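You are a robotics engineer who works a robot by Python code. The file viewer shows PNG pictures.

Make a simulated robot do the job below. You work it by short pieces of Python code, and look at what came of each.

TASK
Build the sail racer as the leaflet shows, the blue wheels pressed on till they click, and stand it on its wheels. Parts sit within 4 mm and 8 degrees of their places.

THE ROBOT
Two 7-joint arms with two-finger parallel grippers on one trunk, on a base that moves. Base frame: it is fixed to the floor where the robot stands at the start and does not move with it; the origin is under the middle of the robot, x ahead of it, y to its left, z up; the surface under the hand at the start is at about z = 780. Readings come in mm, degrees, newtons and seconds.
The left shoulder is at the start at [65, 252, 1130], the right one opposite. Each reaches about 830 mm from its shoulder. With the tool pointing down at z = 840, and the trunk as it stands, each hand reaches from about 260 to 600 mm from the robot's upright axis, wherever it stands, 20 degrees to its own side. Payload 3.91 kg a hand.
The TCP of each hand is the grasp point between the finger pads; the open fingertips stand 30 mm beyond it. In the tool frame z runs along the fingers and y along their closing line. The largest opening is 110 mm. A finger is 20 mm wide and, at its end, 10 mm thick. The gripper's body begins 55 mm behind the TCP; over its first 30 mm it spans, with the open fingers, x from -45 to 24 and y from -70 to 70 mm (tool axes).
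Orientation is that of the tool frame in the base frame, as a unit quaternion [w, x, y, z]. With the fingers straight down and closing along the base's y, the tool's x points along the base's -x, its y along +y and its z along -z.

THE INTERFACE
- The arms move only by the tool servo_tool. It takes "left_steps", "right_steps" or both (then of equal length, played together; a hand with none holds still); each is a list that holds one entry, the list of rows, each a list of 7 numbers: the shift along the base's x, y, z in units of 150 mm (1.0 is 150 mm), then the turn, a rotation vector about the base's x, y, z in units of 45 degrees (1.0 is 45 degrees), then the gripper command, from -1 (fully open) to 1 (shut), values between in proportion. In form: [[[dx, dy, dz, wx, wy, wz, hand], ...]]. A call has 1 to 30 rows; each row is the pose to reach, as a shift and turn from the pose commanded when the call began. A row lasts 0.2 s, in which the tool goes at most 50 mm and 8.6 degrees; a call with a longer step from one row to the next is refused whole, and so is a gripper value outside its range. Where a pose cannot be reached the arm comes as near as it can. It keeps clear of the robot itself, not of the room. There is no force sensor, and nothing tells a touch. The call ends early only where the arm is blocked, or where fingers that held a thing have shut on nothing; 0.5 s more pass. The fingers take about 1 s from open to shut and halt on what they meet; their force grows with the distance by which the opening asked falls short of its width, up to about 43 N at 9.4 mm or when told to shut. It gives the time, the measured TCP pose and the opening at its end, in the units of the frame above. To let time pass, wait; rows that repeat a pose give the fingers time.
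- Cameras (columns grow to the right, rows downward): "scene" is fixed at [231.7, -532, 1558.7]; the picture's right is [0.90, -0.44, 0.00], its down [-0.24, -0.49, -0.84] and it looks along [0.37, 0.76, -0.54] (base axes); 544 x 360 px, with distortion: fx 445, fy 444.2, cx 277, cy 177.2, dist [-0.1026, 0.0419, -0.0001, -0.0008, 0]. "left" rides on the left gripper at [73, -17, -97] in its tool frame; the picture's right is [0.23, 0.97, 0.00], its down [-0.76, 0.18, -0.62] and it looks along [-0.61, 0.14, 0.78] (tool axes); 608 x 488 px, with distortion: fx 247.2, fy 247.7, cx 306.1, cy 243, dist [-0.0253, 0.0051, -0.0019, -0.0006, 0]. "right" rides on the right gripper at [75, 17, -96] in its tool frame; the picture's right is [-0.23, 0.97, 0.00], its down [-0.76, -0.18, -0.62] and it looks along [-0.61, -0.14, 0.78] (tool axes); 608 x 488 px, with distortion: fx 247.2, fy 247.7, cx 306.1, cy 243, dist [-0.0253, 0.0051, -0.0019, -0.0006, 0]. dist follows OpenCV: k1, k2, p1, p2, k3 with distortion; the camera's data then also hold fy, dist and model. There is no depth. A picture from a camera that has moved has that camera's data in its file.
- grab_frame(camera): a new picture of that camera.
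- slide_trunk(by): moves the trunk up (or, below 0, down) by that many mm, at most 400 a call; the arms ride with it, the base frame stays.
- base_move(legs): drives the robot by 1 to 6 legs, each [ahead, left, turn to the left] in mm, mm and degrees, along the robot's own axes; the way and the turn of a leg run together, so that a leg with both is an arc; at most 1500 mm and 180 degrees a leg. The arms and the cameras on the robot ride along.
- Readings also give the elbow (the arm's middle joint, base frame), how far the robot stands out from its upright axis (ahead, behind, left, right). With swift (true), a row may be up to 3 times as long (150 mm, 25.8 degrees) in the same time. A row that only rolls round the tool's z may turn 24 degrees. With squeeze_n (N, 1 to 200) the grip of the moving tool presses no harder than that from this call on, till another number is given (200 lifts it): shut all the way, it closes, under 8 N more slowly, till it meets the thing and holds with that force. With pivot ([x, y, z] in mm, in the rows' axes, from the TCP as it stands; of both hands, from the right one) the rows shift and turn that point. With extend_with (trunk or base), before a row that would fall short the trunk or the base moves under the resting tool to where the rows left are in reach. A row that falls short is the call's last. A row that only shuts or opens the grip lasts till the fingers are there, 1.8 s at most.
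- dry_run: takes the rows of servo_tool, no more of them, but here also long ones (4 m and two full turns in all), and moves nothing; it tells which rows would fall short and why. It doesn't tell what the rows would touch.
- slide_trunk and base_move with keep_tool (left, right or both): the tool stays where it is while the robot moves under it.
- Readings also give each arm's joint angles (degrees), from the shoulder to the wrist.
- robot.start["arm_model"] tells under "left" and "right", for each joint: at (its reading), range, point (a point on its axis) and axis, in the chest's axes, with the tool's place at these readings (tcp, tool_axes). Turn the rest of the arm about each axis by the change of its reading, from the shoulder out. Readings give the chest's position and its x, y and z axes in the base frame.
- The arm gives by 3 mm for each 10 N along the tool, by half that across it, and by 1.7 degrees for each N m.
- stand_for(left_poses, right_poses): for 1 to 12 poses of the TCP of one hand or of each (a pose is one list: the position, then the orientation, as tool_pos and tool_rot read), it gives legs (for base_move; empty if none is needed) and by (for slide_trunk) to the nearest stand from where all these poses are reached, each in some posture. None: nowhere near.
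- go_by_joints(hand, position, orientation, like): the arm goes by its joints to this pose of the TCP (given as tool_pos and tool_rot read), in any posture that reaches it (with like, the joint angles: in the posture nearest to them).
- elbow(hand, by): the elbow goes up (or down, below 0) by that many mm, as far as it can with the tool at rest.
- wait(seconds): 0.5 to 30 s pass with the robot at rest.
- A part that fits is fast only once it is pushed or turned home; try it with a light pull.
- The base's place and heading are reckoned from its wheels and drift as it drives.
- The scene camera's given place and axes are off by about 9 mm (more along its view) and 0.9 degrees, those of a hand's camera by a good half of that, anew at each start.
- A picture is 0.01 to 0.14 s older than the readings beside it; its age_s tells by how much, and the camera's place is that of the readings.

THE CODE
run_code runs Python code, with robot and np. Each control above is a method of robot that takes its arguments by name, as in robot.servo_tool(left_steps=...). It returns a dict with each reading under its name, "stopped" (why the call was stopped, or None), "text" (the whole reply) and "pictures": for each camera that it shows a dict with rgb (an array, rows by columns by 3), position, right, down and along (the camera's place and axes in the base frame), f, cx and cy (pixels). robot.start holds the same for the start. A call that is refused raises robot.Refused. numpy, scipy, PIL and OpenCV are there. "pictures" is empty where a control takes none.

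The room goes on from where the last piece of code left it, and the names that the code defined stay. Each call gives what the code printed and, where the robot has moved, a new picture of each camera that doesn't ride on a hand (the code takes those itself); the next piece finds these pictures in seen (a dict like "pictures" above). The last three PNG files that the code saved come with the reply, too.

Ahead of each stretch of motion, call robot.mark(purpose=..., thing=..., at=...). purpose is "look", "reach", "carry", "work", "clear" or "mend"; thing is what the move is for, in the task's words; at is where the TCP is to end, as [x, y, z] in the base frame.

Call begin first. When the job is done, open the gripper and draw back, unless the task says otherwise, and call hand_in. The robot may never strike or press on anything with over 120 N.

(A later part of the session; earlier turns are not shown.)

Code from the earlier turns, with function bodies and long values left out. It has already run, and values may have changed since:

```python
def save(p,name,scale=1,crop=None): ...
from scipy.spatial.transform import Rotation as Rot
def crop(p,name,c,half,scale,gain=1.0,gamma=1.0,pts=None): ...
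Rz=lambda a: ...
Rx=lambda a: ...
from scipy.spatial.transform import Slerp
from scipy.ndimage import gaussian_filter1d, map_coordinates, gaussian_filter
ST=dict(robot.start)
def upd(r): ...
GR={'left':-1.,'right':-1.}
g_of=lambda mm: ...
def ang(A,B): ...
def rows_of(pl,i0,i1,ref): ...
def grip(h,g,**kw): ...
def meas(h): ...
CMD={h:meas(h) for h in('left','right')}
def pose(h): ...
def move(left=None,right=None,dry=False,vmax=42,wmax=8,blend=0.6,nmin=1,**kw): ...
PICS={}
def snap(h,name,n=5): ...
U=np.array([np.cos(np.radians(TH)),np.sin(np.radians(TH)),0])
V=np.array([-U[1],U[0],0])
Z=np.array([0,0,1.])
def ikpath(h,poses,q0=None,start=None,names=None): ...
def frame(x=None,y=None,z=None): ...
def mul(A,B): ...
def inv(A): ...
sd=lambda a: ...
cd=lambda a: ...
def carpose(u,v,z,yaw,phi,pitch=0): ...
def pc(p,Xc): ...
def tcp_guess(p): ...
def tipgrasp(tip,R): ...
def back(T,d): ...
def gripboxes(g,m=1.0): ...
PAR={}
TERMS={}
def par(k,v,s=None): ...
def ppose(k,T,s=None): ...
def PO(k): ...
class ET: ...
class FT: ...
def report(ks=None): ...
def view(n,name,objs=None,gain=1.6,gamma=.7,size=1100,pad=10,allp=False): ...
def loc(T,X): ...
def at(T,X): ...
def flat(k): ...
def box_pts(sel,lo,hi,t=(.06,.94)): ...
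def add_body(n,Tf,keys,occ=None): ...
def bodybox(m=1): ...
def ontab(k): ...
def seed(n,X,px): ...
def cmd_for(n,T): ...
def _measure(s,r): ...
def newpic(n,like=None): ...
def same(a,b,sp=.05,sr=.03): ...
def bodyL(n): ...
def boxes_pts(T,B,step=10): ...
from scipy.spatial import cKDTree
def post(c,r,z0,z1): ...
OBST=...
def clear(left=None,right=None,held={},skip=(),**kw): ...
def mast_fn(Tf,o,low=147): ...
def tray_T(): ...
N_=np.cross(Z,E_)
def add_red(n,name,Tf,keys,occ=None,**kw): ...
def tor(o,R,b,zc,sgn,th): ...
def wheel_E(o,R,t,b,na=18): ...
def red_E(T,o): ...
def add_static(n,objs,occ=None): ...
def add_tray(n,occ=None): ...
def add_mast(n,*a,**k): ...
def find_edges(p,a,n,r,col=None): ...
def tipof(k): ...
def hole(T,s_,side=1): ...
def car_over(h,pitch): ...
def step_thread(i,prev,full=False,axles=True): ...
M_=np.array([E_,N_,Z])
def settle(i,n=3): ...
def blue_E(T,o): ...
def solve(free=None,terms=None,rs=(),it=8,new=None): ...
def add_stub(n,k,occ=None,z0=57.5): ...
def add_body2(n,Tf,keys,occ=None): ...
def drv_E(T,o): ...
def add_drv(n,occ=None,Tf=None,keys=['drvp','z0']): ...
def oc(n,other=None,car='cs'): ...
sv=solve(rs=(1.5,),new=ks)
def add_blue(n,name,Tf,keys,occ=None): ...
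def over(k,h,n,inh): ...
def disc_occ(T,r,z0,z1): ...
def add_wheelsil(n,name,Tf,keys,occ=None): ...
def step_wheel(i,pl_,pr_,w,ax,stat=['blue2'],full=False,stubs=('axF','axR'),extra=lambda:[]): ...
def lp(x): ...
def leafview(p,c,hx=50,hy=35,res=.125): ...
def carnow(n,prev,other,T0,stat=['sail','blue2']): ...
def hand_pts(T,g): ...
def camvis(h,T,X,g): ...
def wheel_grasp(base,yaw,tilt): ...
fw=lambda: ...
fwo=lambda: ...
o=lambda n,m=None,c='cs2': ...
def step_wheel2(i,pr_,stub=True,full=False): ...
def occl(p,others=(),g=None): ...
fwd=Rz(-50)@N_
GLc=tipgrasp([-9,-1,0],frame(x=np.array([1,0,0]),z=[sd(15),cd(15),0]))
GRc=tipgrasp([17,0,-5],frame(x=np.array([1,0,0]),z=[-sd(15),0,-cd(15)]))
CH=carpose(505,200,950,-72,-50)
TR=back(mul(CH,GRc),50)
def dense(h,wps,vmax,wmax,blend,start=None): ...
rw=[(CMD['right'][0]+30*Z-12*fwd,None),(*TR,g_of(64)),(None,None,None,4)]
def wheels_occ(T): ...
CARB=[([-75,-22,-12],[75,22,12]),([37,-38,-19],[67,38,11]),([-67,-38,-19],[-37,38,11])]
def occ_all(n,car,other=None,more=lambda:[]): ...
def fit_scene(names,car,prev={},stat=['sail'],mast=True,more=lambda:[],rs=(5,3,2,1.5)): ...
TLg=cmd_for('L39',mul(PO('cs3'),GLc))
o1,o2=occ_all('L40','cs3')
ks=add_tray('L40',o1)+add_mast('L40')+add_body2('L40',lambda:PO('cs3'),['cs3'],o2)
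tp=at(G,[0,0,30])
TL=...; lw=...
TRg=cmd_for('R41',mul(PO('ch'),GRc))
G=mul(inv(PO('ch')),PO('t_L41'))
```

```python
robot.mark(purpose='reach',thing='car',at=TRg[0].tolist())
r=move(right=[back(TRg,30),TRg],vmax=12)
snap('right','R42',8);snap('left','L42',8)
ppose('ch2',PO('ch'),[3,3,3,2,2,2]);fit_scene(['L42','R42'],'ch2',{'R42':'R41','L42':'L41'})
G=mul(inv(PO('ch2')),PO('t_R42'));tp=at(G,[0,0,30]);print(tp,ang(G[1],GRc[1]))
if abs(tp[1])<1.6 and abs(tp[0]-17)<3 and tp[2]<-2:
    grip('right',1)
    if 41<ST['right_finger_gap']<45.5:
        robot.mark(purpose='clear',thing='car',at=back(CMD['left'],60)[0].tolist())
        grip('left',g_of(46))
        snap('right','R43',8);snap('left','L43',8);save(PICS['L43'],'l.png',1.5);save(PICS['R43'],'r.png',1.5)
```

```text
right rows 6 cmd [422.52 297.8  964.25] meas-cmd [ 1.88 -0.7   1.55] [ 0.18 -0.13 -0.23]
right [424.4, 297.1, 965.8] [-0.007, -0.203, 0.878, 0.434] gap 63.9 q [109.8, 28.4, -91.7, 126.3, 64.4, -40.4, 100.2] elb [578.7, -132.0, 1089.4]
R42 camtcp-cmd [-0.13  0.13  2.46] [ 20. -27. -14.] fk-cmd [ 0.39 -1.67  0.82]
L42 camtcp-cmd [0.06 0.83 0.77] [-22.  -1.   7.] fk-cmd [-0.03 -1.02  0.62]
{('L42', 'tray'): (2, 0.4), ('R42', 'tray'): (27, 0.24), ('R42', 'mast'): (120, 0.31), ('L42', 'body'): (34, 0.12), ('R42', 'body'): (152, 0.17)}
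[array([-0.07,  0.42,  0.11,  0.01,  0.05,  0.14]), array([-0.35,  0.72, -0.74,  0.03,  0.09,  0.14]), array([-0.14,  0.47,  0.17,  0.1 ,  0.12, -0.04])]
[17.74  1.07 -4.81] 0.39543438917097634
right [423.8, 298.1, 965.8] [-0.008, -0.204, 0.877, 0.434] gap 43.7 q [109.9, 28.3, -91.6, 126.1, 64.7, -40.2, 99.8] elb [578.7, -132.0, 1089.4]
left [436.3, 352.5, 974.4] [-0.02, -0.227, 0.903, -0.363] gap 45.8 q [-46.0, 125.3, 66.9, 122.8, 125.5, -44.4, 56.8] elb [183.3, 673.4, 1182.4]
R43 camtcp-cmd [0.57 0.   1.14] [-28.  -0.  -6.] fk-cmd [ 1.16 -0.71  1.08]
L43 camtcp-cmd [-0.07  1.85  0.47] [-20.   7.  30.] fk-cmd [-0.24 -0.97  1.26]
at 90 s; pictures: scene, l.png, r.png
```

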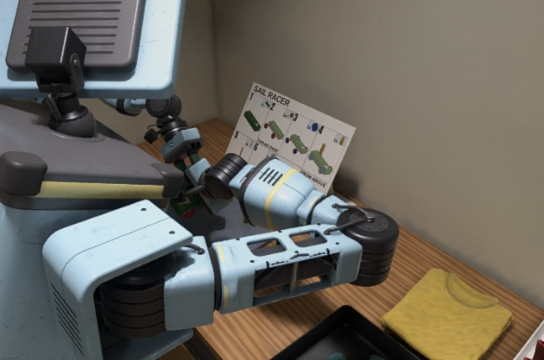

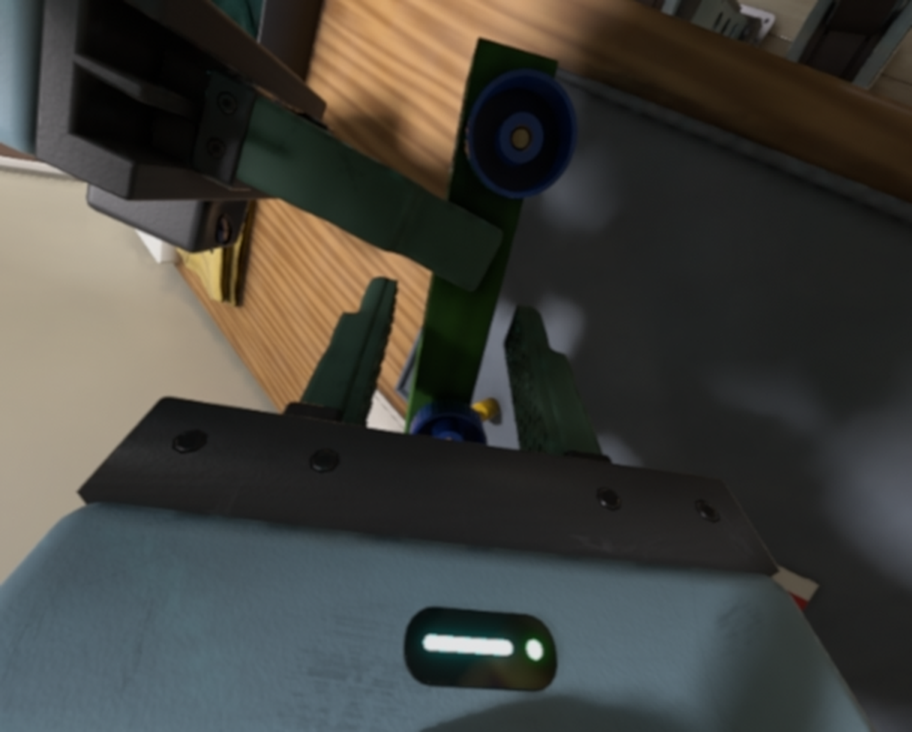

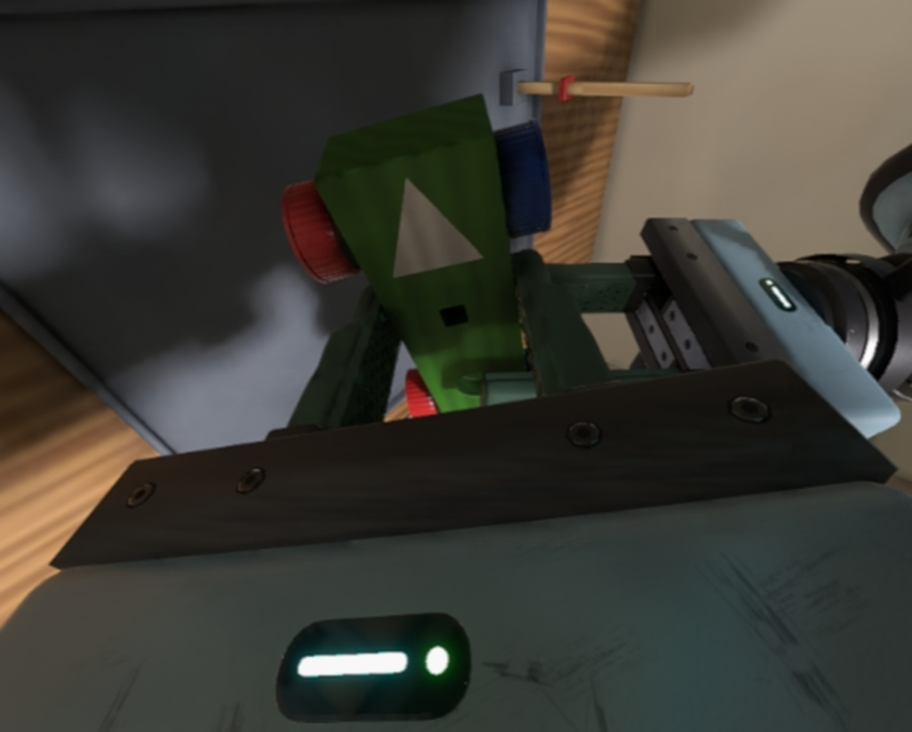

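```python
ppose('ch3',PO('ch2'),[3,3,3,2,2,2]);fit_scene(['L43','R43'],'ch3',{'R43':'R42','L43':'L42'})
GR2=mul(inv(PO('ch3')),PO('t_R43'));print(at(GR2,[0,0,30]),ang(GR2[1],GRc[1]))
hd=lambda a_:cd(a_)*U+sd(a_)*V
def lean(P,head,tilt,d=22,top=False):
    R=frame(x=hd(head)*(1 if top else -1),z=sd(tilt)*hd(head)-cd(tilt)*Z);return np.array(P)-d*R[:,2],R
CF=carpose(540,-15,780.4+14.7+4.1,-45,0)
SH=20*U+200*V
seqL=[lean(np.r_[PAR['drvp'],900],-45,30),lean(np.r_[PAR['drvp'],810],-45,30),lean(at(CF,[-26,0,80]),-45,30),lean(at(CF,[-26,0,25]),-45,30),lean([303,575,900],2,35),lean([303,575,880],2,35),lean(at(CF,[20,0,140]),-45,35),lean(at(CF,[20,0,85]),-45,35),lean([462,537,850],23,40),lean([462,537,797],23,40),lean([462,537,1000],-157,10,top=True),lean(at(CF,[20,0,260]),-135,50,top=True),lean(at(CF,[20,0,140]),-135,50,top=True)]
obs=lean(at(CF,[130,0,90]),45,50)
def dryseq(L=None,R=None,sh=0):
    kw={}
    for h,S in(('left',L),('right',R)):
        if S:kw[h+'_steps']=[rows_of((np.array([T[0]+sh for T in S]),[T[1] for T in S],[GR[h]]*len(S)),0,len(S),CMD[h])]
    print(robot.dry_run(**kw)['text'])
dryseq(seqL,[mul((CF[0]+100*Z,CF[1]),GR2),mul(CF,GR2)]+[obs]*(len(seqL)-2),SH)
q=ikpath('left',[(T[0]+SH,T[1]) for T in seqL])
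```

```text
{('L43', 'tray'): (15, 0.16), ('R43', 'tray'): (18, 0.23), ('R43', 'mast'): (122, 0.32), ('L43', 'body'): (71, 0.1), ('R43', 'body'): (139, 0.18)}
[array([-0.33,  0.07, -0.33, -0.02,  0.11,  0.08]), array([-0.43,  0.65, -0.17,  0.  ,  0.01,  0.11]), array([ 0.4 , -0.31, -1.85, -0.64,  0.05,  0.03])]
[17.68 -0.36 -4.85] 0.46182660422129923
right hand would fall short: row 3, 4, 5, 6, 7, 8, 9, 10, 11, 12, 13 (row 3: joint 4 at its end (1 is at the shoulder); short by 18.0 mm and 4.0 degrees; the last pose is in reach with the trunk moved by 50.0 mm; with extend_with the robot looks for a place from which the rows are in reach)
left 0 turn 72 [-49. 120.  64. 102. 101. -45. -14.] err 0.0 elb [ 330.  616. 1162.] wr [ 591.  470. 1084.]
left 1 turn 0 [-52. 126.  50.  97. 103. -29. -17.] err 0.0 elb [ 359.  599. 1153.] wr [591. 470. 994.]
left 2 turn 0 [-52. 137.  65. 126.  64. -47.  43.] err 0.0 elb [ 409.  554. 1166.] wr [ 503.  278. 1063.]
left 3 turn 0 [-55. 140.  57. 122.  54. -41.  50.] err 0.0 elb [ 423.  540. 1150.] wr [ 503.  278. 1008.]
left 4 turn 47 [-41.  65.  66. 116.  80. -55.   0.] err 0.0 elb [  39.  630. 1077.] wr [ 345.  668. 1074.]
left 5 turn 0 [-43.  65.  64. 115.  79. -51.   1.] err 0.0 elb [  40.  631. 1079.] wr [ 345.  668. 1054.]
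left 6 turn 47 [-51. 136.  74. 135.  63. -54.  52.] err 0.0 elb [ 407.  555. 1174.] wr [ 460.  257. 1113.]
left 7 turn 0 [-54. 139.  65. 133.  50. -49.  59.] err 0.0 elb [ 418.  545. 1160.] wr [ 460.  257. 1058.]
left 8 turn 68 [-50. 100.  55. 114.  40. -50.  76.] err 0.0 elb [ 224.  655. 1131.] wr [ 484.  540. 1012.]
left 9 turn 0 [-51. 105.  45. 110.  30. -43.  88.] err 0.0 elb [ 252.  649. 1131.] wr [484. 540. 959.]
left 10 turn 50 [-36. 123.  60.  70. 111. -97.  28.] err 0.0 elb [ 335.  604. 1210.] wr [ 643.  607. 1209.]
left 11 turn 45 [-52. 147.  85.  89. 149. -86.  95.] err 0.0 elb [ 444.  505. 1184.] wr [ 661.  286. 1195.]
left 12 turn 0 [-63. 147.  82.  89. 140. -79.  88.] err 0.1 elb [ 449.  505. 1122.] wr [ 661.  286. 1075.]
at 90 s; pictures: scene
```

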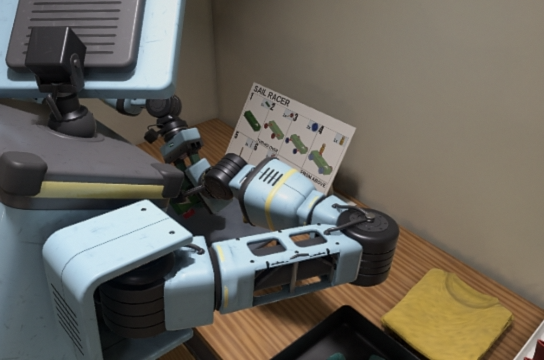

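```python
SH=20*U+225*V
CF=carpose(545,-8,780.4+14.7+4.1,-38,0)
TRc=mul((CF[0]+SH+105*Z-25*V,CF[1]),GR2)
TLd=lean(np.r_[PAR['drvp'],985]+SH-20*V,-38,30)
lw=[back(CMD['left'],62),(*TLd,g_of(44))];rw=[(None,None,None,3.2),TRc]
clear(left=lw,right=rw,held={'right':(inv(GR2),CARB)},vmax=22,wmax=7,blend=.5);d=move(left=lw,right=rw,dry=True,vmax=22,wmax=7)
```

```text
{'hands': [10, 9, 9, 22, 29, 33, 39, 45, 52, 63, 78, 94, 110, 123, 130], 'right-driver': (56, 14)}
dry 15 every row is in reach
at 90 s; pictures: scene
```

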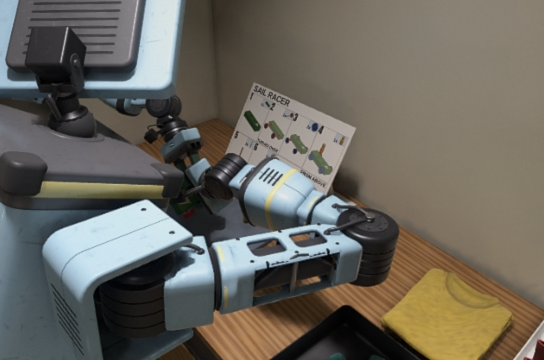

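```python
robot.mark(purpose='carry',thing='car',at=mul(CF,GR2)[0].tolist())
r=move(left=lw,right=rw,vmax=22,wmax=7,blend=.5)
if not r['stopped']:
    snap('left','L44',8);snap('right','R44',6)
    b0=np.array(ST['robot x, y, heading']);m0={h:meas(h) for h in CMD}
    r=upd(robot.base_move(legs=[[-38,-223,0]]));print(r['text'])
    b1=np.array(ST['robot x, y, heading']);Bm=mul((np.r_[b1[:2],0],Rz(b1[2])),inv((np.r_[b0[:2],0],Rz(b0[2]))))
    for h in CMD:
        CMD[h]=mul(Bm,CMD[h]) if not r['stopped'] else meas(h);print(h,meas(h)[0]-CMD[h][0],ang(meas(h)[1],CMD[h][1]))
    snap('left','L45',8);snap('right','R45',8);save(PICS['L45'],'l.png',2);save(PICS['R45'],'r.png',2)
```

```text
left rows 15 cmd [ 523.29  568.71 1004.05] meas-cmd [ 0.61 -0.81 -1.35] [-0.1   0.14  0.16]
right rows 15 cmd [482.6  313.26 928.29] meas-cmd [ 0.8  -1.36  0.01] [-0.01 -0.08  0.07]
left [523.9, 567.9, 1002.7] [0.253, 0.186, 0.948, -0.051] gap 43.2 q [-42.9, 117.6, 71.0, 104.7, 99.7, -56.5, -2.4] elb [137.9, 683.5, 1182.5]
right [483.4, 311.9, 928.3] [0.11, -0.553, 0.823, 0.076] gap 43.7 q [128.7, 8.2, -104.6, 105.2, 85.6, -64.4, 51.1] elb [562.0, -18.7, 1186.8]
L44 camtcp-cmd [ 0.07  0.96 -0.83] [-28.   5.  29.] fk-cmd [-0.88 -0.88  0.02]
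R44 camtcp-cmd [-0.07 -0.21  1.09] [  8. -20.  23.] fk-cmd [-0.74 -1.59  1.64]
time_s: 108.6
left_tool_pos: [563.5, 348.1, 1004.8]
left_tool_rot: [0.253, 0.186, 0.948, -0.051]
left_finger_gap: 43.2
left_joint angles: [-42.9, 117.6, 71.0, 104.7, 99.7, -56.5, -2.4]
left_elbow: [177.7, 464.0, 1184.5]
right_tool_pos: [522.2, 93.4, 928.7]
right_tool_rot: [0.11, -0.552, 0.823, 0.078]
right_finger_gap: 43.7
right_joint angles: [128.6, 8.2, -104.6, 105.1, 85.5, -64.3, 51.2]
right_elbow: [600.6, -239.5, 1187.0]
trunk travel left (down, up): [-395.0, 120.0]
robot x, y, heading: [138.5, -119.2, 20.1]
stands out: [599.0, 293.0, 607.0, 334.0]
chest position: [183.7, -104.4, 1139.9]
chest axes: [[0.8337, 0.3065, -0.4594], [-0.3449, 0.9387, 0.0004], [0.4313, 0.1581, 0.8882]]
left [-1.53 -2.32  0.75] 0.39778948563029604
right [-1.25 -1.72  0.41] 0.28137411085495356
L45 camtcp-cmd [-1.81 -0.11  0.15] [-19.   9.  48.] fk-cmd [-1.51 -3.62 -1.21]
R45 camtcp-cmd [-0.47 -2.35  0.58] [14. -8. 36.] fk-cmd [-0.13 -3.96 -0.02]
at 109 s; pictures: scene, l.png, r.png
```

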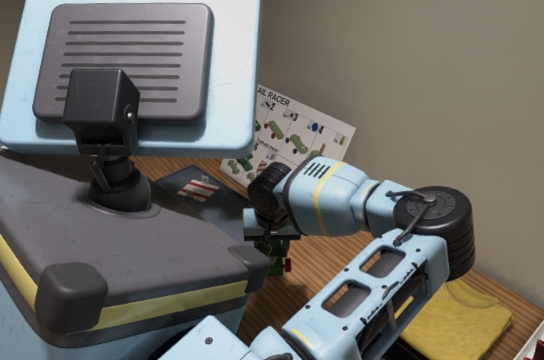

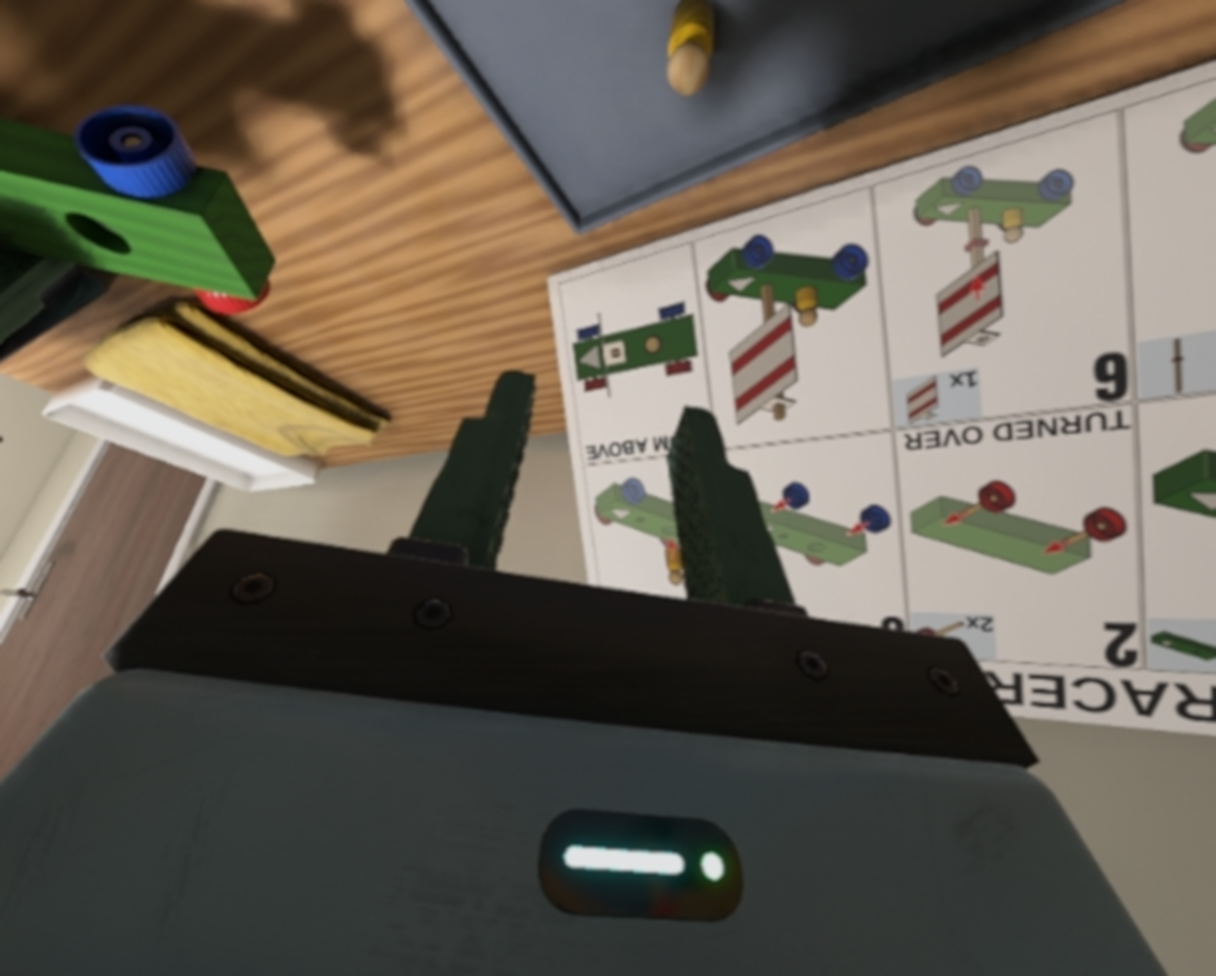

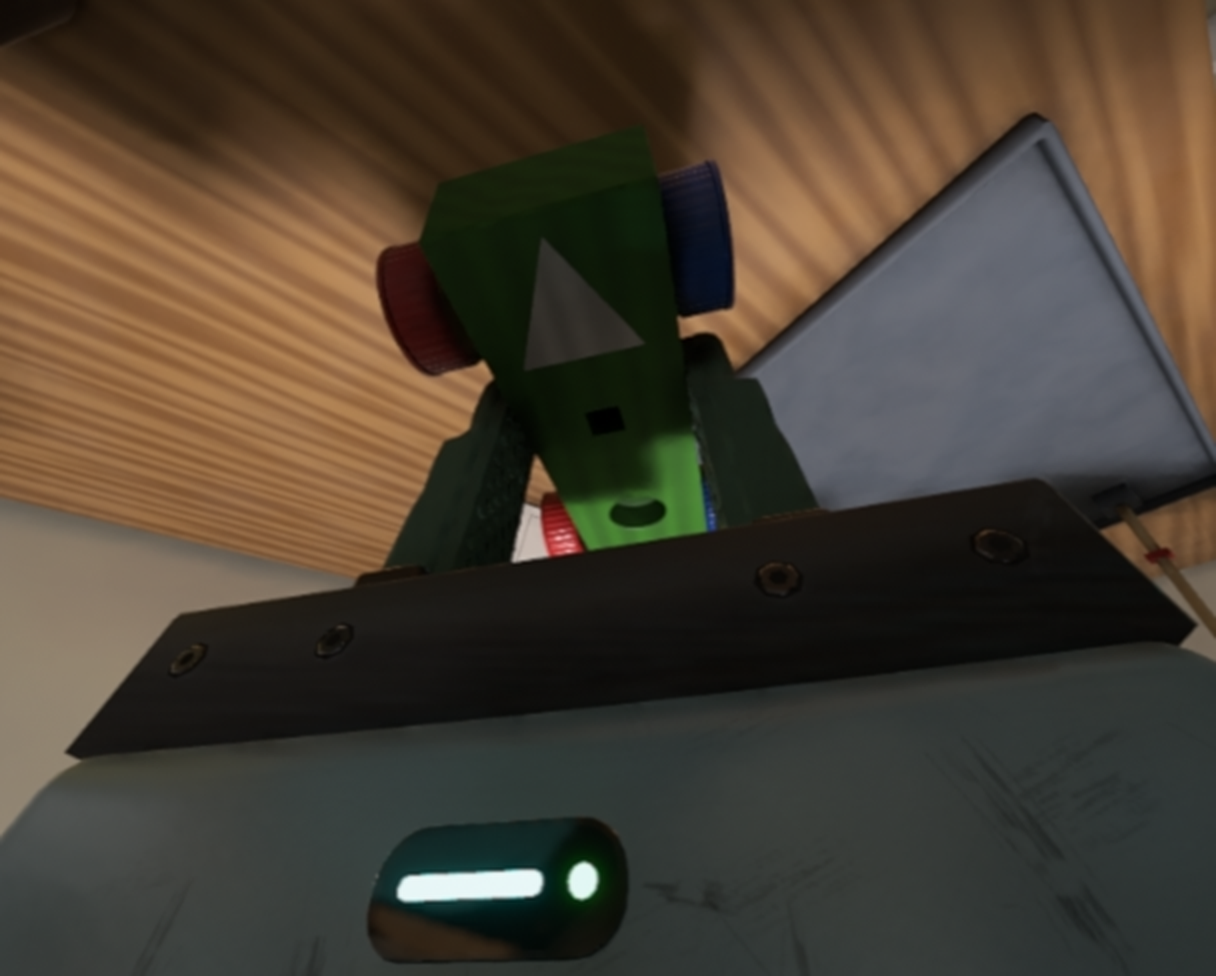

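```python
par('drift',[0,0,0],[6,6,.6]);DC=np.array([450,250,0.])
def DR(): R=Rz(PAR['drift'][2]);return DC-R@DC+np.r_[PAR['drift'][:2],0],R
def newpic(n,like=None):
    g=tcp_guess(PICS[n]);ppose('t_'+n,mul(DR(),g),[20,20,20,3,3,3])
    TERMS[('prior',n)]=FT(lambda:same(PO('t_'+n),mul(DR(),g),.6,.12),['t_'+n,'drift'])
    if like and ('prior',like) in TERMS:
        a=PO('t_'+like);b=mul(DR(),tcp_guess(PICS[like]));PAR['t_'+n][:]=.6*np.r_[a[0]-b[0],np.degrees(Rot.from_matrix(a[1]@b[1].T).as_rotvec())]
newpic('L45');newpic('R45')
ppose('cR',inv(GR2),[2,2,2,1,1,1]);carR=lambda n:mul(PO('t_'+n),PO('cR'))
ocr=lambda:[(carR('R45'),bodybox(1.5))]+wheels_occ(carR('R45'))
ks=add_tray('L45')+add_drv('L45')+add_tray('R45',ocr)+add_mast('R45')
view('L45','a.png',allp=True,size=1200);view('R45','b.png',allp=True,size=1200)
solve(['t_L45','t_R45','drift'],rs=(5,3,2,1.5),new=ks)
ks+=add_body2('R45',lambda:carR('R45'),['cR'],lambda:wheels_occ(carR('R45')))+add_body2('L45',lambda:carR('R45'),['cR','t_R45'],lambda:wheels_occ(carR('R45'))+[(PO('t_R45'),gripboxes(43.7))])
sv=solve(['t_L45','t_R45','drift','cR'],rs=(4,2.5,1.5),new=ks);report(ks)
for k in sv:print(k,PAR[k],sv[k])
view('L45','c.png',size=1400)
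```

```text
Traceback (most recent call last):
  File "code78", line 13, in <module>
    view('L45','a.png',allp=True,size=1200);view('R45','b.png',allp=True,size=1200)
    ~~~~^^^^^^^^^^^^^^^^^^^^^^^^^^^^^^^^^^^
  File "code22", line 65, in view
    lo,hi=np.maximum(a.min(0)-pad,0),np.minimum(a.max(0)+pad,[608,488]);crop(PICS[n],name,(lo+hi)/2,(hi-lo)/2,int(max(2,min(16,size/(hi-lo).max()))),gain,gamma,a)
                                                                        ~~~~^^^^^^^^^^^^^^^^^^^^^^^^^^^^^^^^^^^^^^^^^^^^^^^^^^^^^^^^^^^^^^^^^^^^^^^^^^^^^^^^^^^^^^
  File "code3", line 10, in crop
    for q in pts: cv2.circle(w,(int(round((q[0]-x0)*scale)),int(round((q[1]-y0)*scale))),2,(255,0,255),-1)
                  ~~~~~~~~~~^^^^^^^^^^^^^^^^^^^^^^^^^^^^^^^^^^^^^^^^^^^^^^^^^^^^^^^^^^^^^^^^^^^^^^^^^^^^^^
cv2.error: OpenCV(4.12.0) :-1: error: (-5:Bad argument) in function 'circle'
> Overload resolution failed:
>  - Can't parse 'center'. Sequence item with index 1 has a wrong type
>  - Can't parse 'center'. Sequence item with index 1 has a wrong type
at 109 s; pictures: none, as the robot has not moved
```

```python
def view(n,name,objs=None,gain=1.6,gamma=.7,size=1100,pad=10,allp=False):
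    E=np.vstack([t.E()[slice(None) if allp else t.w>.05] for k,t in TERMS.items() if isinstance(t,ET) and t.n==n and (objs is None or k[1] in objs)])
    a=pc(PICS[n],E[E[:,2]>10,:3]);a=a[(a>0).all(1)&(a<[608,488]).all(1)]
    lo,hi=np.maximum(a.min(0)-pad,0),np.minimum(a.max(0)+pad,[608,488]);crop(PICS[n],name,(lo+hi)/2,(hi-lo)/2,int(max(2,min(16,size/(hi-lo).max()))),gain,gamma,a)
solve(['t_L45','t_R45','drift'],rs=(5,3,2,1.5),new=ks)
ks+=add_body2('R45',lambda:carR('R45'),['cR'],lambda:wheels_occ(carR('R45')))+add_body2('L45',lambda:carR('R45'),['cR','t_R45'],lambda:wheels_occ(carR('R45'))+[(PO('t_R45'),gripboxes(43.7))])
sv=solve(['t_L45','t_R45','drift','cR'],rs=(4,2.5,1.5),new=ks);report(ks)
for k in sv:print(k,PAR[k],sv[k])
view('L45','a.png',size=1400);view('R45','b.png',size=1400)
```

```text
{('L45', 'tray'): (39, 0.24), ('L45', 'drv'): (39, 0.27), ('R45', 'tray'): (30, 0.09), ('R45', 'body'): (161, 0.13), ('L45', 'body'): (106, 0.11)}
drift [ 1.37  0.23 -0.01] [0.53 0.56 0.1 ]
t_L45 [ 1.34  0.44 -0.55  0.03  0.11  0.02] [0.37 0.29 0.36 0.08 0.09 0.09]
t_R45 [ 1.41 -0.01 -0.12  0.    0.03 -0.07] [0.39 0.39 0.37 0.09 0.09 0.06]
cR [ 0.01 -0.08  0.18 -0.03  0.16  0.08] [0.04 0.04 0.08 0.13 0.07 0.05]
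a.png px = (0,0)+uv/2
b.png px = (199,52)+uv/3
at 109 s; pictures: a.png, b.png
```

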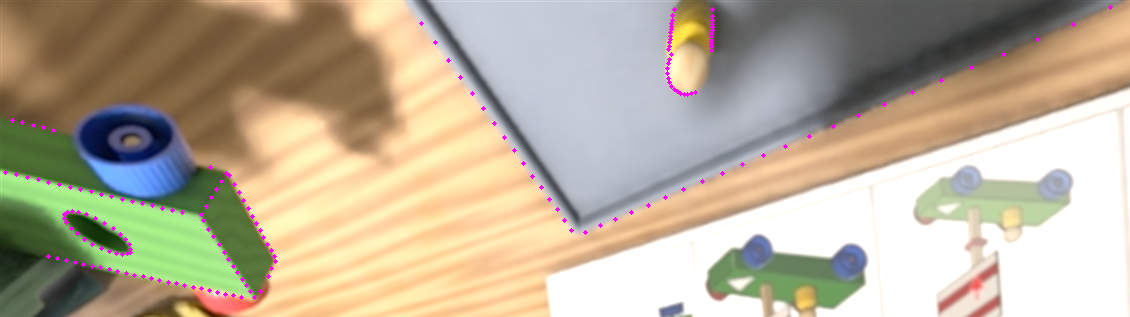

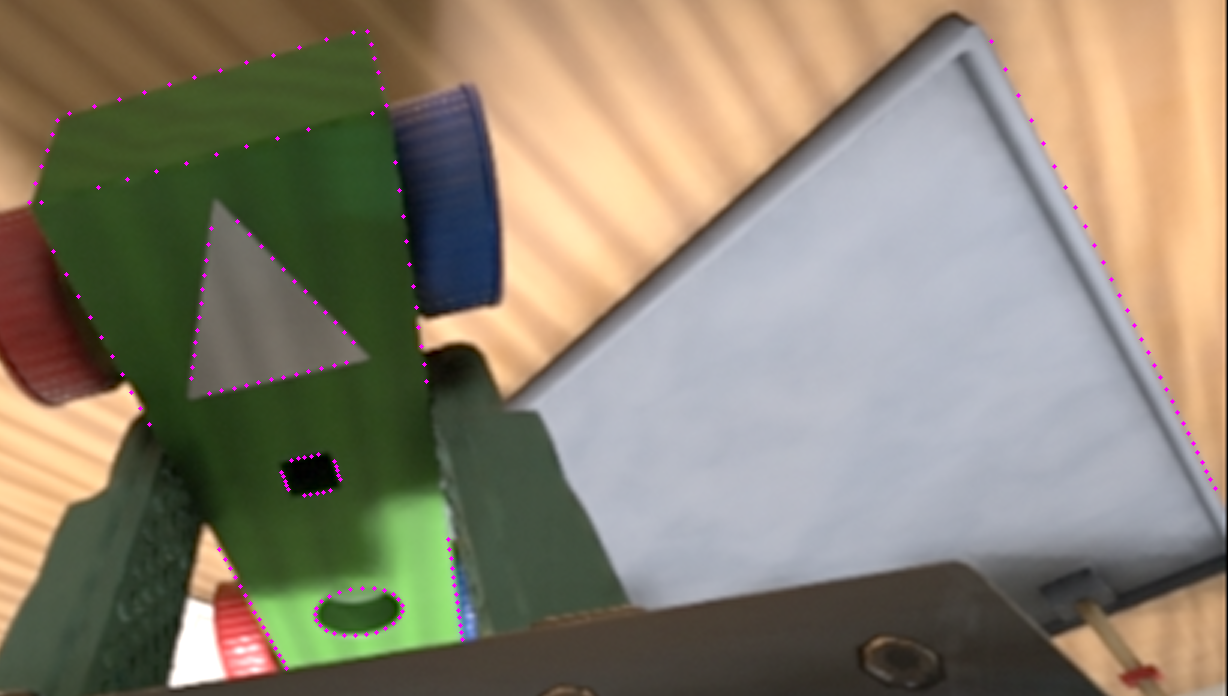

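```python
print(PAR['ztab'],PAR['z0'])
zc=PAR['ztab'][0]+14.75+4.13-.75
CF=carpose(545,-14,zc,-38,0)
TRs=cmd_for('R45',mul(CF,inv(PO('cR'))))
Gd=lean(flat('drvp')[0]+27*Z,-38,30,d=25);print('lowest finger corner above base',at(Gd,[10,0,30])[2]-PAR['z0'])
TLd=cmd_for('L45',Gd)
lw=[(TLd[0]+75*Z,TLd[1]),(TLd[0]+40*Z,TLd[1])];rw=[(TRs[0]+40*Z,TRs[1]),(TRs[0]+6*Z,None,None,2.5),(*TRs,None,2)]
clear(left=lw,right=rw,held={'right':(PO('cR'),CARB)},vmax=20,blend=.5);d=move(left=lw,right=rw,dry=True,vmax=20)
if 'every row' in d['text']:
    robot.mark(purpose='carry',thing='car',at=TRs[0].tolist())
    r=move(left=lw,right=rw,vmax=20,blend=.5)
    snap('left','L46',10);snap('right','R46',8);save(PICS['L46'],'l.png',1.5);save(PICS['R46'],'r.png',1.5)
    newpic('L46','L45');newpic('R46','R45');ocr=lambda:[(carR('R46'),bodybox(1.5))]+wheels_occ(carR('R46'))
    ks=add_tray('L46')+add_drv('L46')+add_tray('R46',ocr);solve(['t_L46','t_R46','drift'],rs=(4,2.5,1.5),new=ks)
    ks+=add_body2('R46',lambda:carR('R46'),['cR'],lambda:wheels_occ(carR('R46')))+add_body2('L46',lambda:carR('R46'),['cR','t_R46'],lambda:wheels_occ(carR('R46'))+[(PO('t_R46'),gripboxes(43.7))])
    solve(['t_L46','t_R46','drift','cR'],rs=(3,2,1.5),new=ks);report(ks);C=carR('R46');print(C[0]-CF[0],Rot.from_matrix(C[1]).as_euler('ZYX',degrees=True))
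```

```text
[780.72] [784.62]
lowest finger corner above base [17.67]
{'hands': [130, 130, 130, 130, 130, 131, 131, 127, 123, 121], 'left-driver': (15, 9), 'right-z': (-3, 9)}
dry 10 every row is in reach
left rows 10 cmd [558.09 367.23 873.38] meas-cmd [-2.39 -1.43  0.62] [-0.22  0.36  0.6 ]
right rows 10 cmd [518.08 111.45 822.66] meas-cmd [-0.28 -1.75 -1.06] [0.2  0.02 0.13]
left [555.7, 365.8, 874.0] [0.253, 0.186, 0.948, -0.051] gap 43.2 q [-50.4, 119.3, 57.3, 101.6, 94.9, -37.5, -5.6] elb [189.8, 461.9, 1154.2]
right [517.8, 109.7, 821.6] [0.111, -0.552, 0.823, 0.077] gap 43.7 q [118.0, 2.6, -112.6, 97.8, 74.3, -57.5, 54.1] elb [595.2, -208.4, 1124.6]
L46 camtcp-cmd [-2.71 -1.09  0.41] [-39.  30.  61.] fk-cmd [-3.19 -2.16  0.14]
R46 camtcp-cmd [-1.31 -1.18 -0.77] [ 3. -1. 29.] fk-cmd [-1.67 -2.31  0.03]
{('L46', 'tray'): (45, 0.14), ('L46', 'drv'): (55, 0.31), ('R46', 'body'): (155, 0.15), ('L46', 'body'): (98, 0.1)}
[-0.41  0.26 -0.77] [-112.48    0.05    0.09]
at 111 s; pictures: scene, l.png, r.png
```

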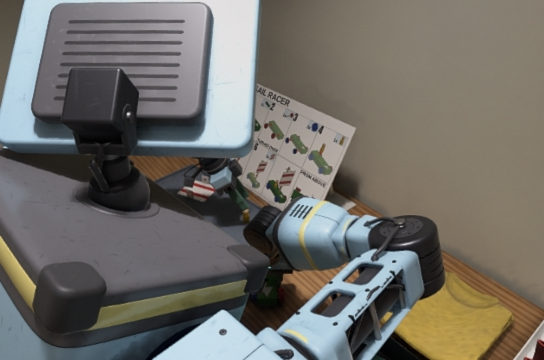

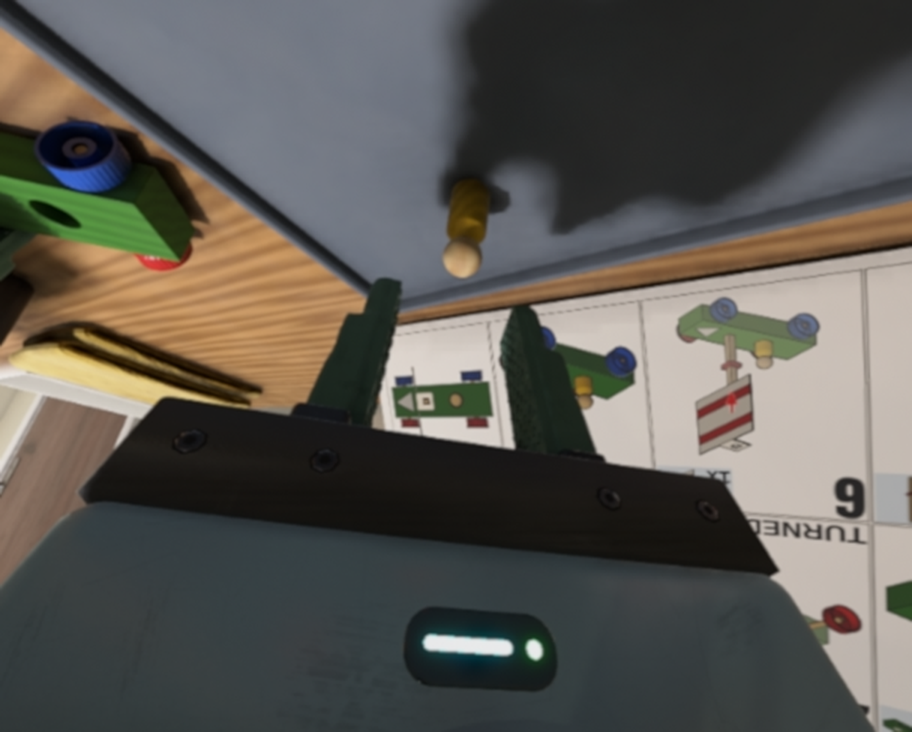

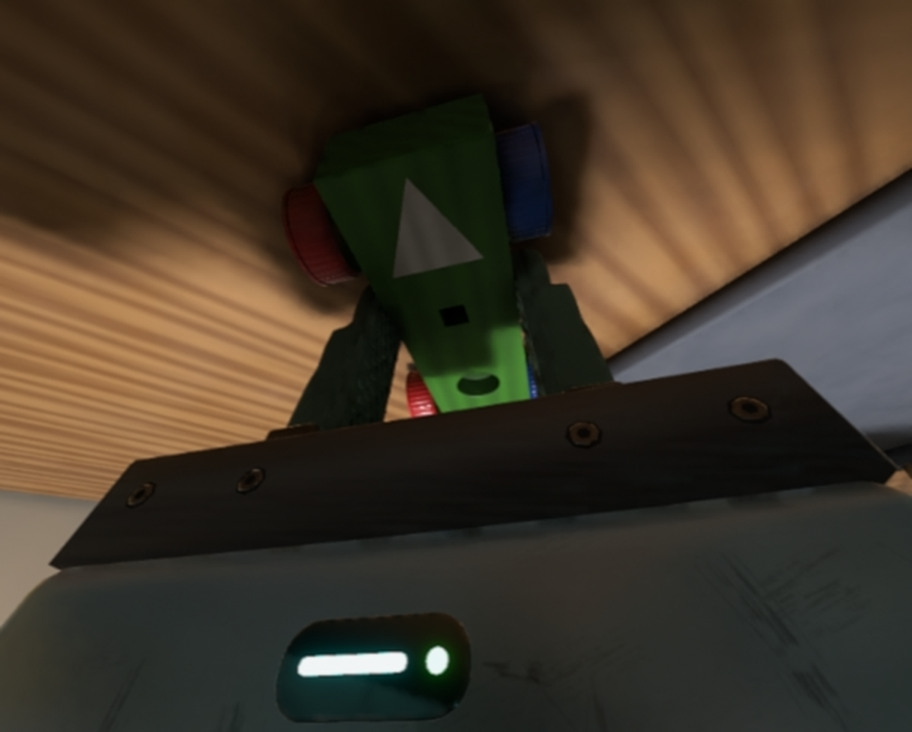

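```python
C46=carR('R46')
OBST['car']=boxes_pts(C46,CARB,5)
mh=at(C46,[20,0,12]);obs=lean(mh*[1,1,0]-120*hd(68)+852*Z,68,32,d=30)
TLd=cmd_for('L46',Gd)
rw=[(CMD['right'][0]+36*Z-6*hd(52),None),(*obs,g_of(90))];lw=[(None,None,None,2),(*TLd,g_of(36),6)]
robot.mark(purpose='clear',thing='car',at=obs[0].tolist())
grip('right',g_of(62))
clear(left=lw,right=rw,vmax=20,blend=.5);d=move(left=lw,right=rw,dry=True,vmax=20)
for T in (lean(at(C46,[-26,0,25]),-38,30),lean(at(C46,[20,0,85]),-38,35)):print(cKDTree(hand_pts(obs,90)).query(hand_pts(T,30))[0].min())
if 'every row' in d['text']:
    robot.mark(purpose='reach',thing='driver',at=TLd[0].tolist())
    r=move(left=lw,right=rw,vmax=20,blend=.5)
    snap('left','L47',10);snap('right','R47',8);save(PICS['L47'],'l.png',1.5);save(PICS['R47'],'r.png',2)
```

```text
right [517.7, 109.8, 821.5] [0.111, -0.552, 0.823, 0.077] gap 61.7 q [118.0, 2.5, -112.6, 97.7, 74.3, -57.5, 54.1] elb [595.2, -208.4, 1124.6]
{'hands': [164, 164, 173, 195, 218, 242, 264, 282, 297, 304], 'left-z': (19, 9), 'left-driver': (5, 9), 'right-z': (17, 0), 'right-car': (7, 0)}
dry 10 every row is in reach
104.10114519446391
69.13884021797949
left rows 10 cmd [559.8  367.03 832.59] meas-cmd [-0.7  -1.83 -0.59] [ 0.13 -0.01  0.22]
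right rows 10 cmd [505.46 -20.2  877.44] meas-cmd [-0.26 -0.5  -1.44] [-0.05 -0.38  0.39]
left [559.1, 365.2, 832.0] [0.256, 0.192, 0.946, -0.048] gap 37.2 q [-51.5, 122.6, 51.4, 99.0, 95.1, -30.3, -6.6] elb [205.5, 460.8, 1149.9]
right [505.2, -20.7, 876.0] [0.207, -0.644, 0.714, 0.182] gap 88.7 q [124.2, 33.2, -116.3, 133.4, 51.9, -46.6, 51.4] elb [616.6, -381.7, 1149.2]
L47 camtcp-cmd [-2.11  0.67 -0.09] [-1. 14. 34.] fk-cmd [-1.44 -1.75 -0.3 ]
R47 camtcp-cmd [-1.91 -1.14  1.22] [ -7. -33.  48.] fk-cmd [-0.13 -1.77 -0.48]
at 114 s; pictures: scene, l.png, r.png
```

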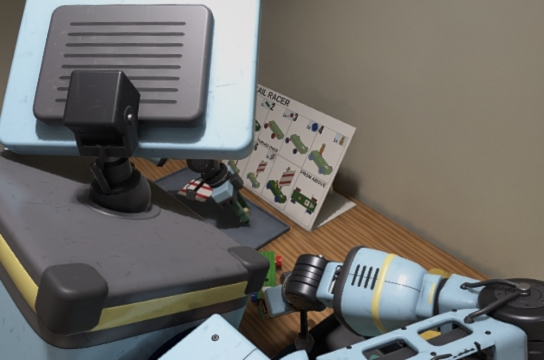

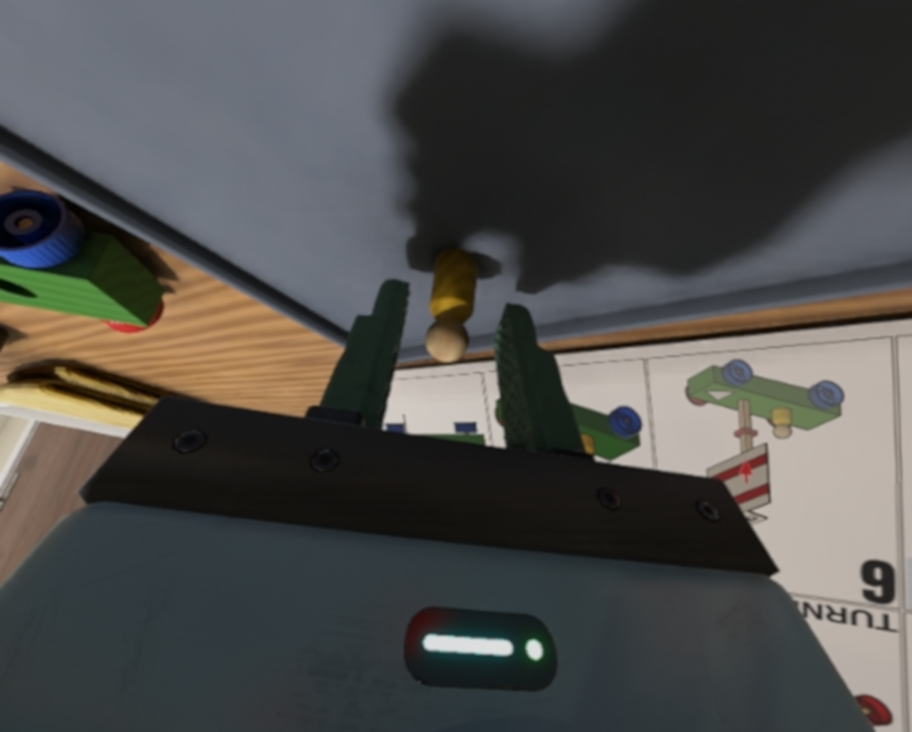

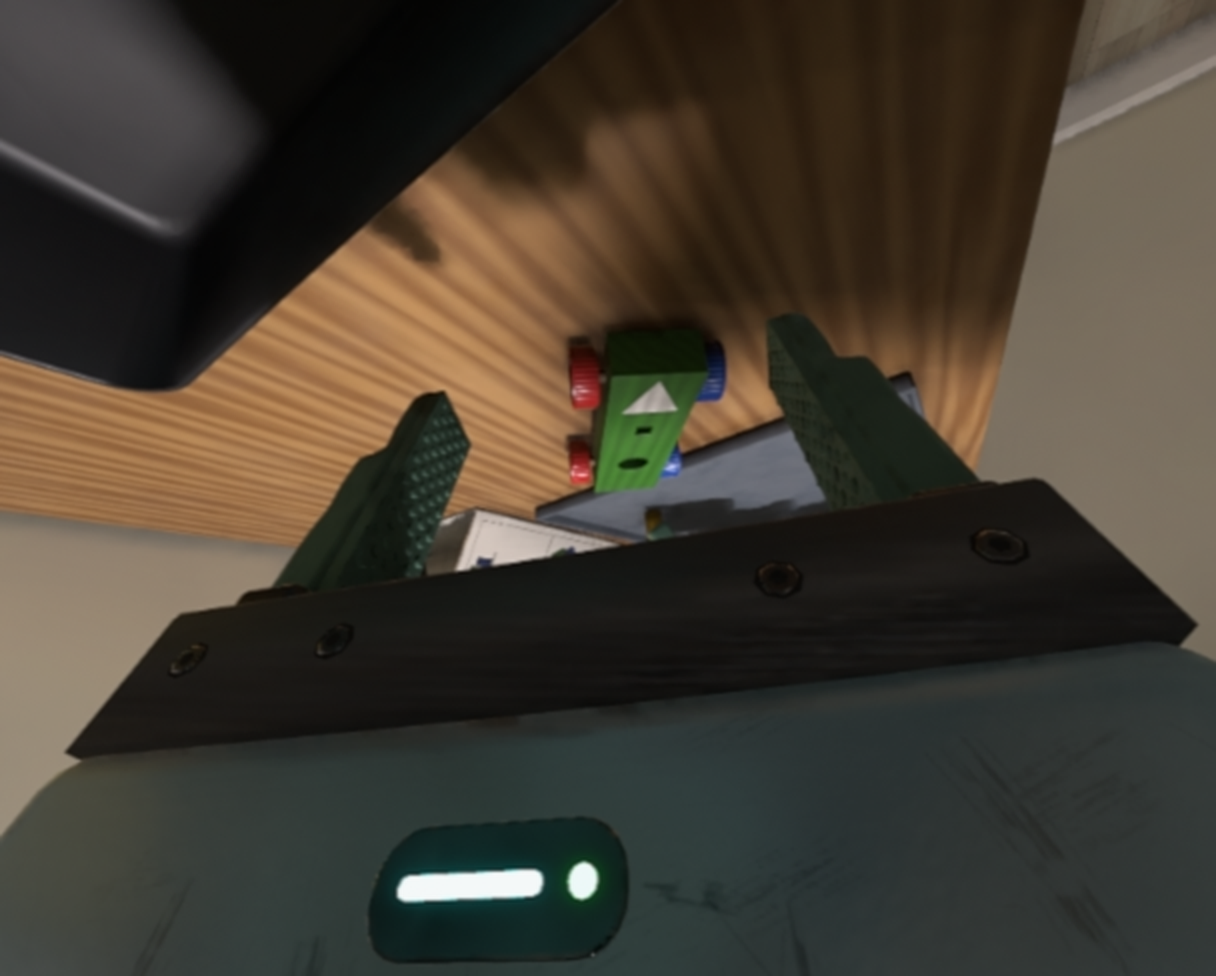

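```python
import inspect
save(PICS['L47'],'a.png',2); save(PICS['R47'],'b.png',2)
```

```text
at 114 s; pictures: a.png, b.png
```

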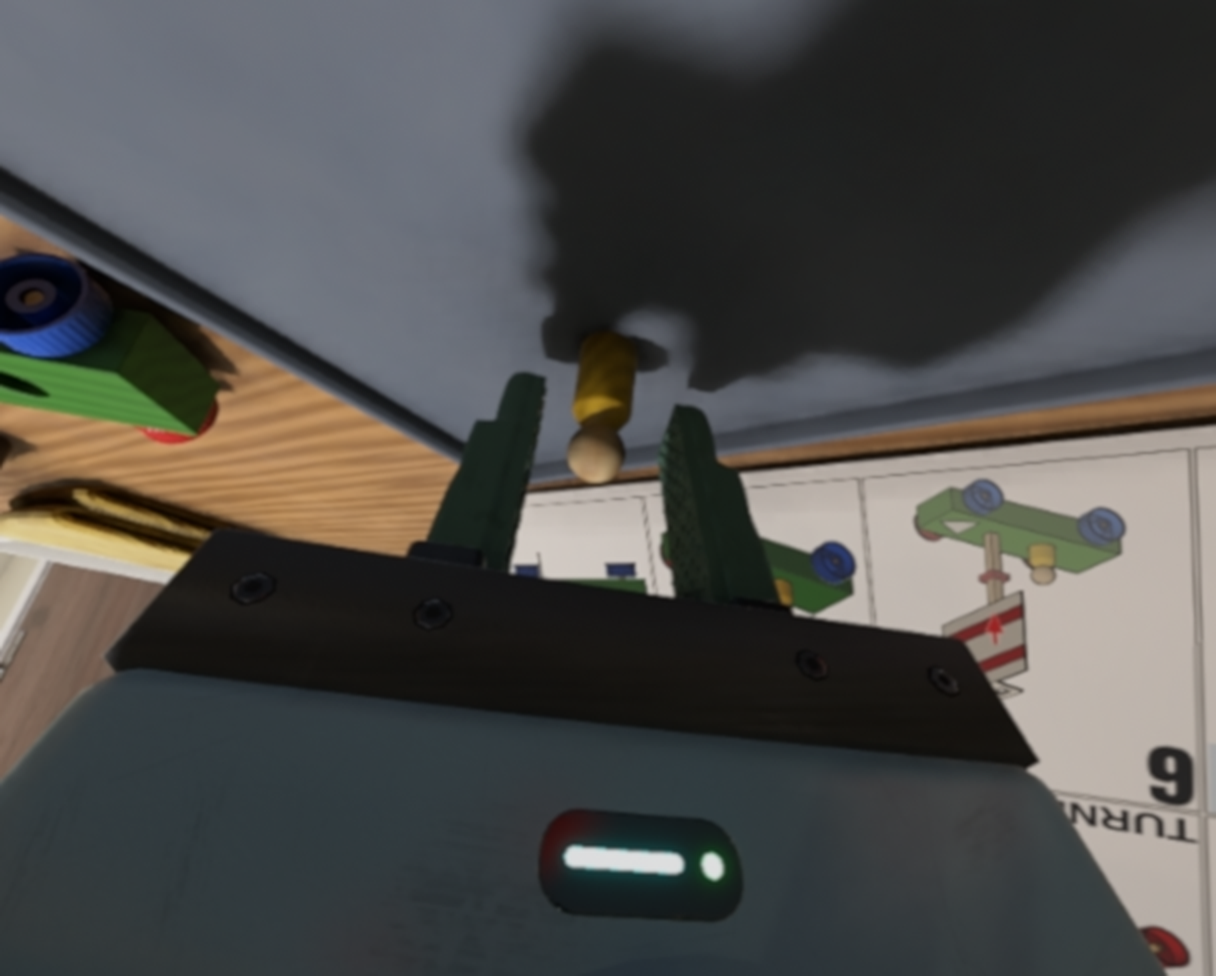

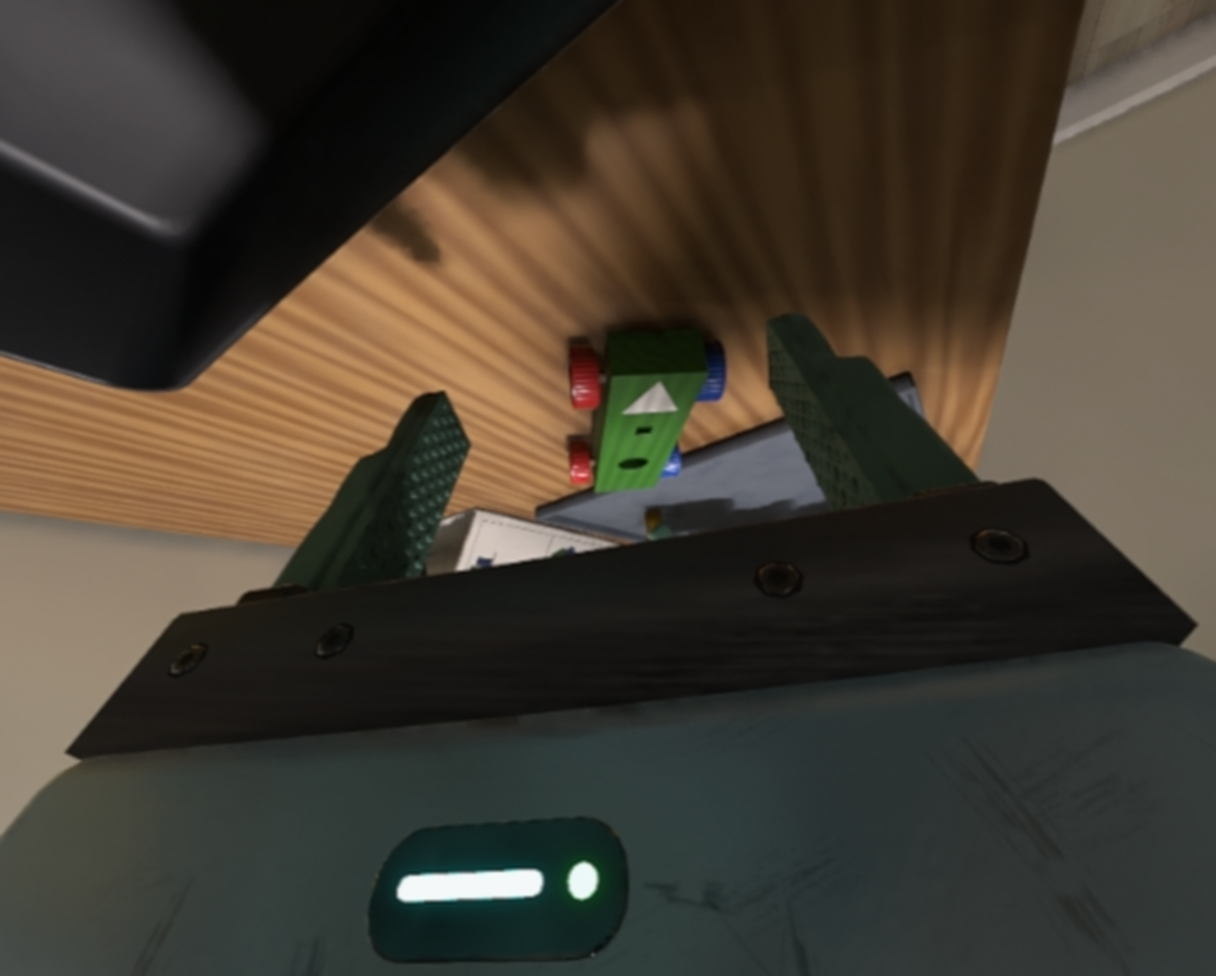

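```python
ppose('cT',C46,[10,10,.3,.2,.2,5])
for n in('L47','R47'):newpic(n)
ks=[]
for n,ot in(('L47','R47'),('R47','L47')):
    o1,o2=occ_all(n,'cT',ot)
    ks+=add_tray(n,o1)
    if n=='L47':ks+=add_drv(n,o1)
solve(['t_L47','t_R47'],rs=(4,2.5,1.5),new=ks)
for n,ot in(('L47','R47'),('R47','L47')):
    o1,o2=occ_all(n,'cT',ot);ks+=add_body2(n,lambda:PO('cT'),['cT'],o2)
solve(['cT'],rs=(5,3,2,1.5),new=ks);print(solve(['cT','t_L47','t_R47'],rs=(1.5,),new=ks));report(ks)
print(PAR['cT'],PAR['t_L47'],PAR['t_R47'])
print('driver in tool',loc(PO('t_L47'),flat('drvp')[0]+27*Z))
view('L47','a.png',['body','drv']);view('R47','b.png',['body'])
```

```text
{'cT': array([0.34, 0.41, 0.17, 0.09, 0.12, 0.11]), 't_L47': array([0.25, 0.09, 0.13, 0.05, 0.08, 0.09]), 't_R47': array([0.43, 0.44, 0.36, 0.08, 0.11, 0.09])}
{('L47', 'tray'): (33, 0.16), ('L47', 'drv'): (55, 0.29), ('R47', 'tray'): (15, 0.31), ('L47', 'body'): (73, 0.14), ('R47', 'body'): (215, 0.15)}
[0.67 1.19 0.16 0.08 0.01 0.06] [-1.23  1.16  0.64  0.01  0.02  0.09] [-0.09 -0.47 -0.7   0.07 -0.07 -0.1 ]
driver in tool [-0.24 -1.48 24.72]
a.png px = (0,145)+uv/3
b.png px = (287,154)+uv/10
at 114 s; pictures: a.png, b.png
```

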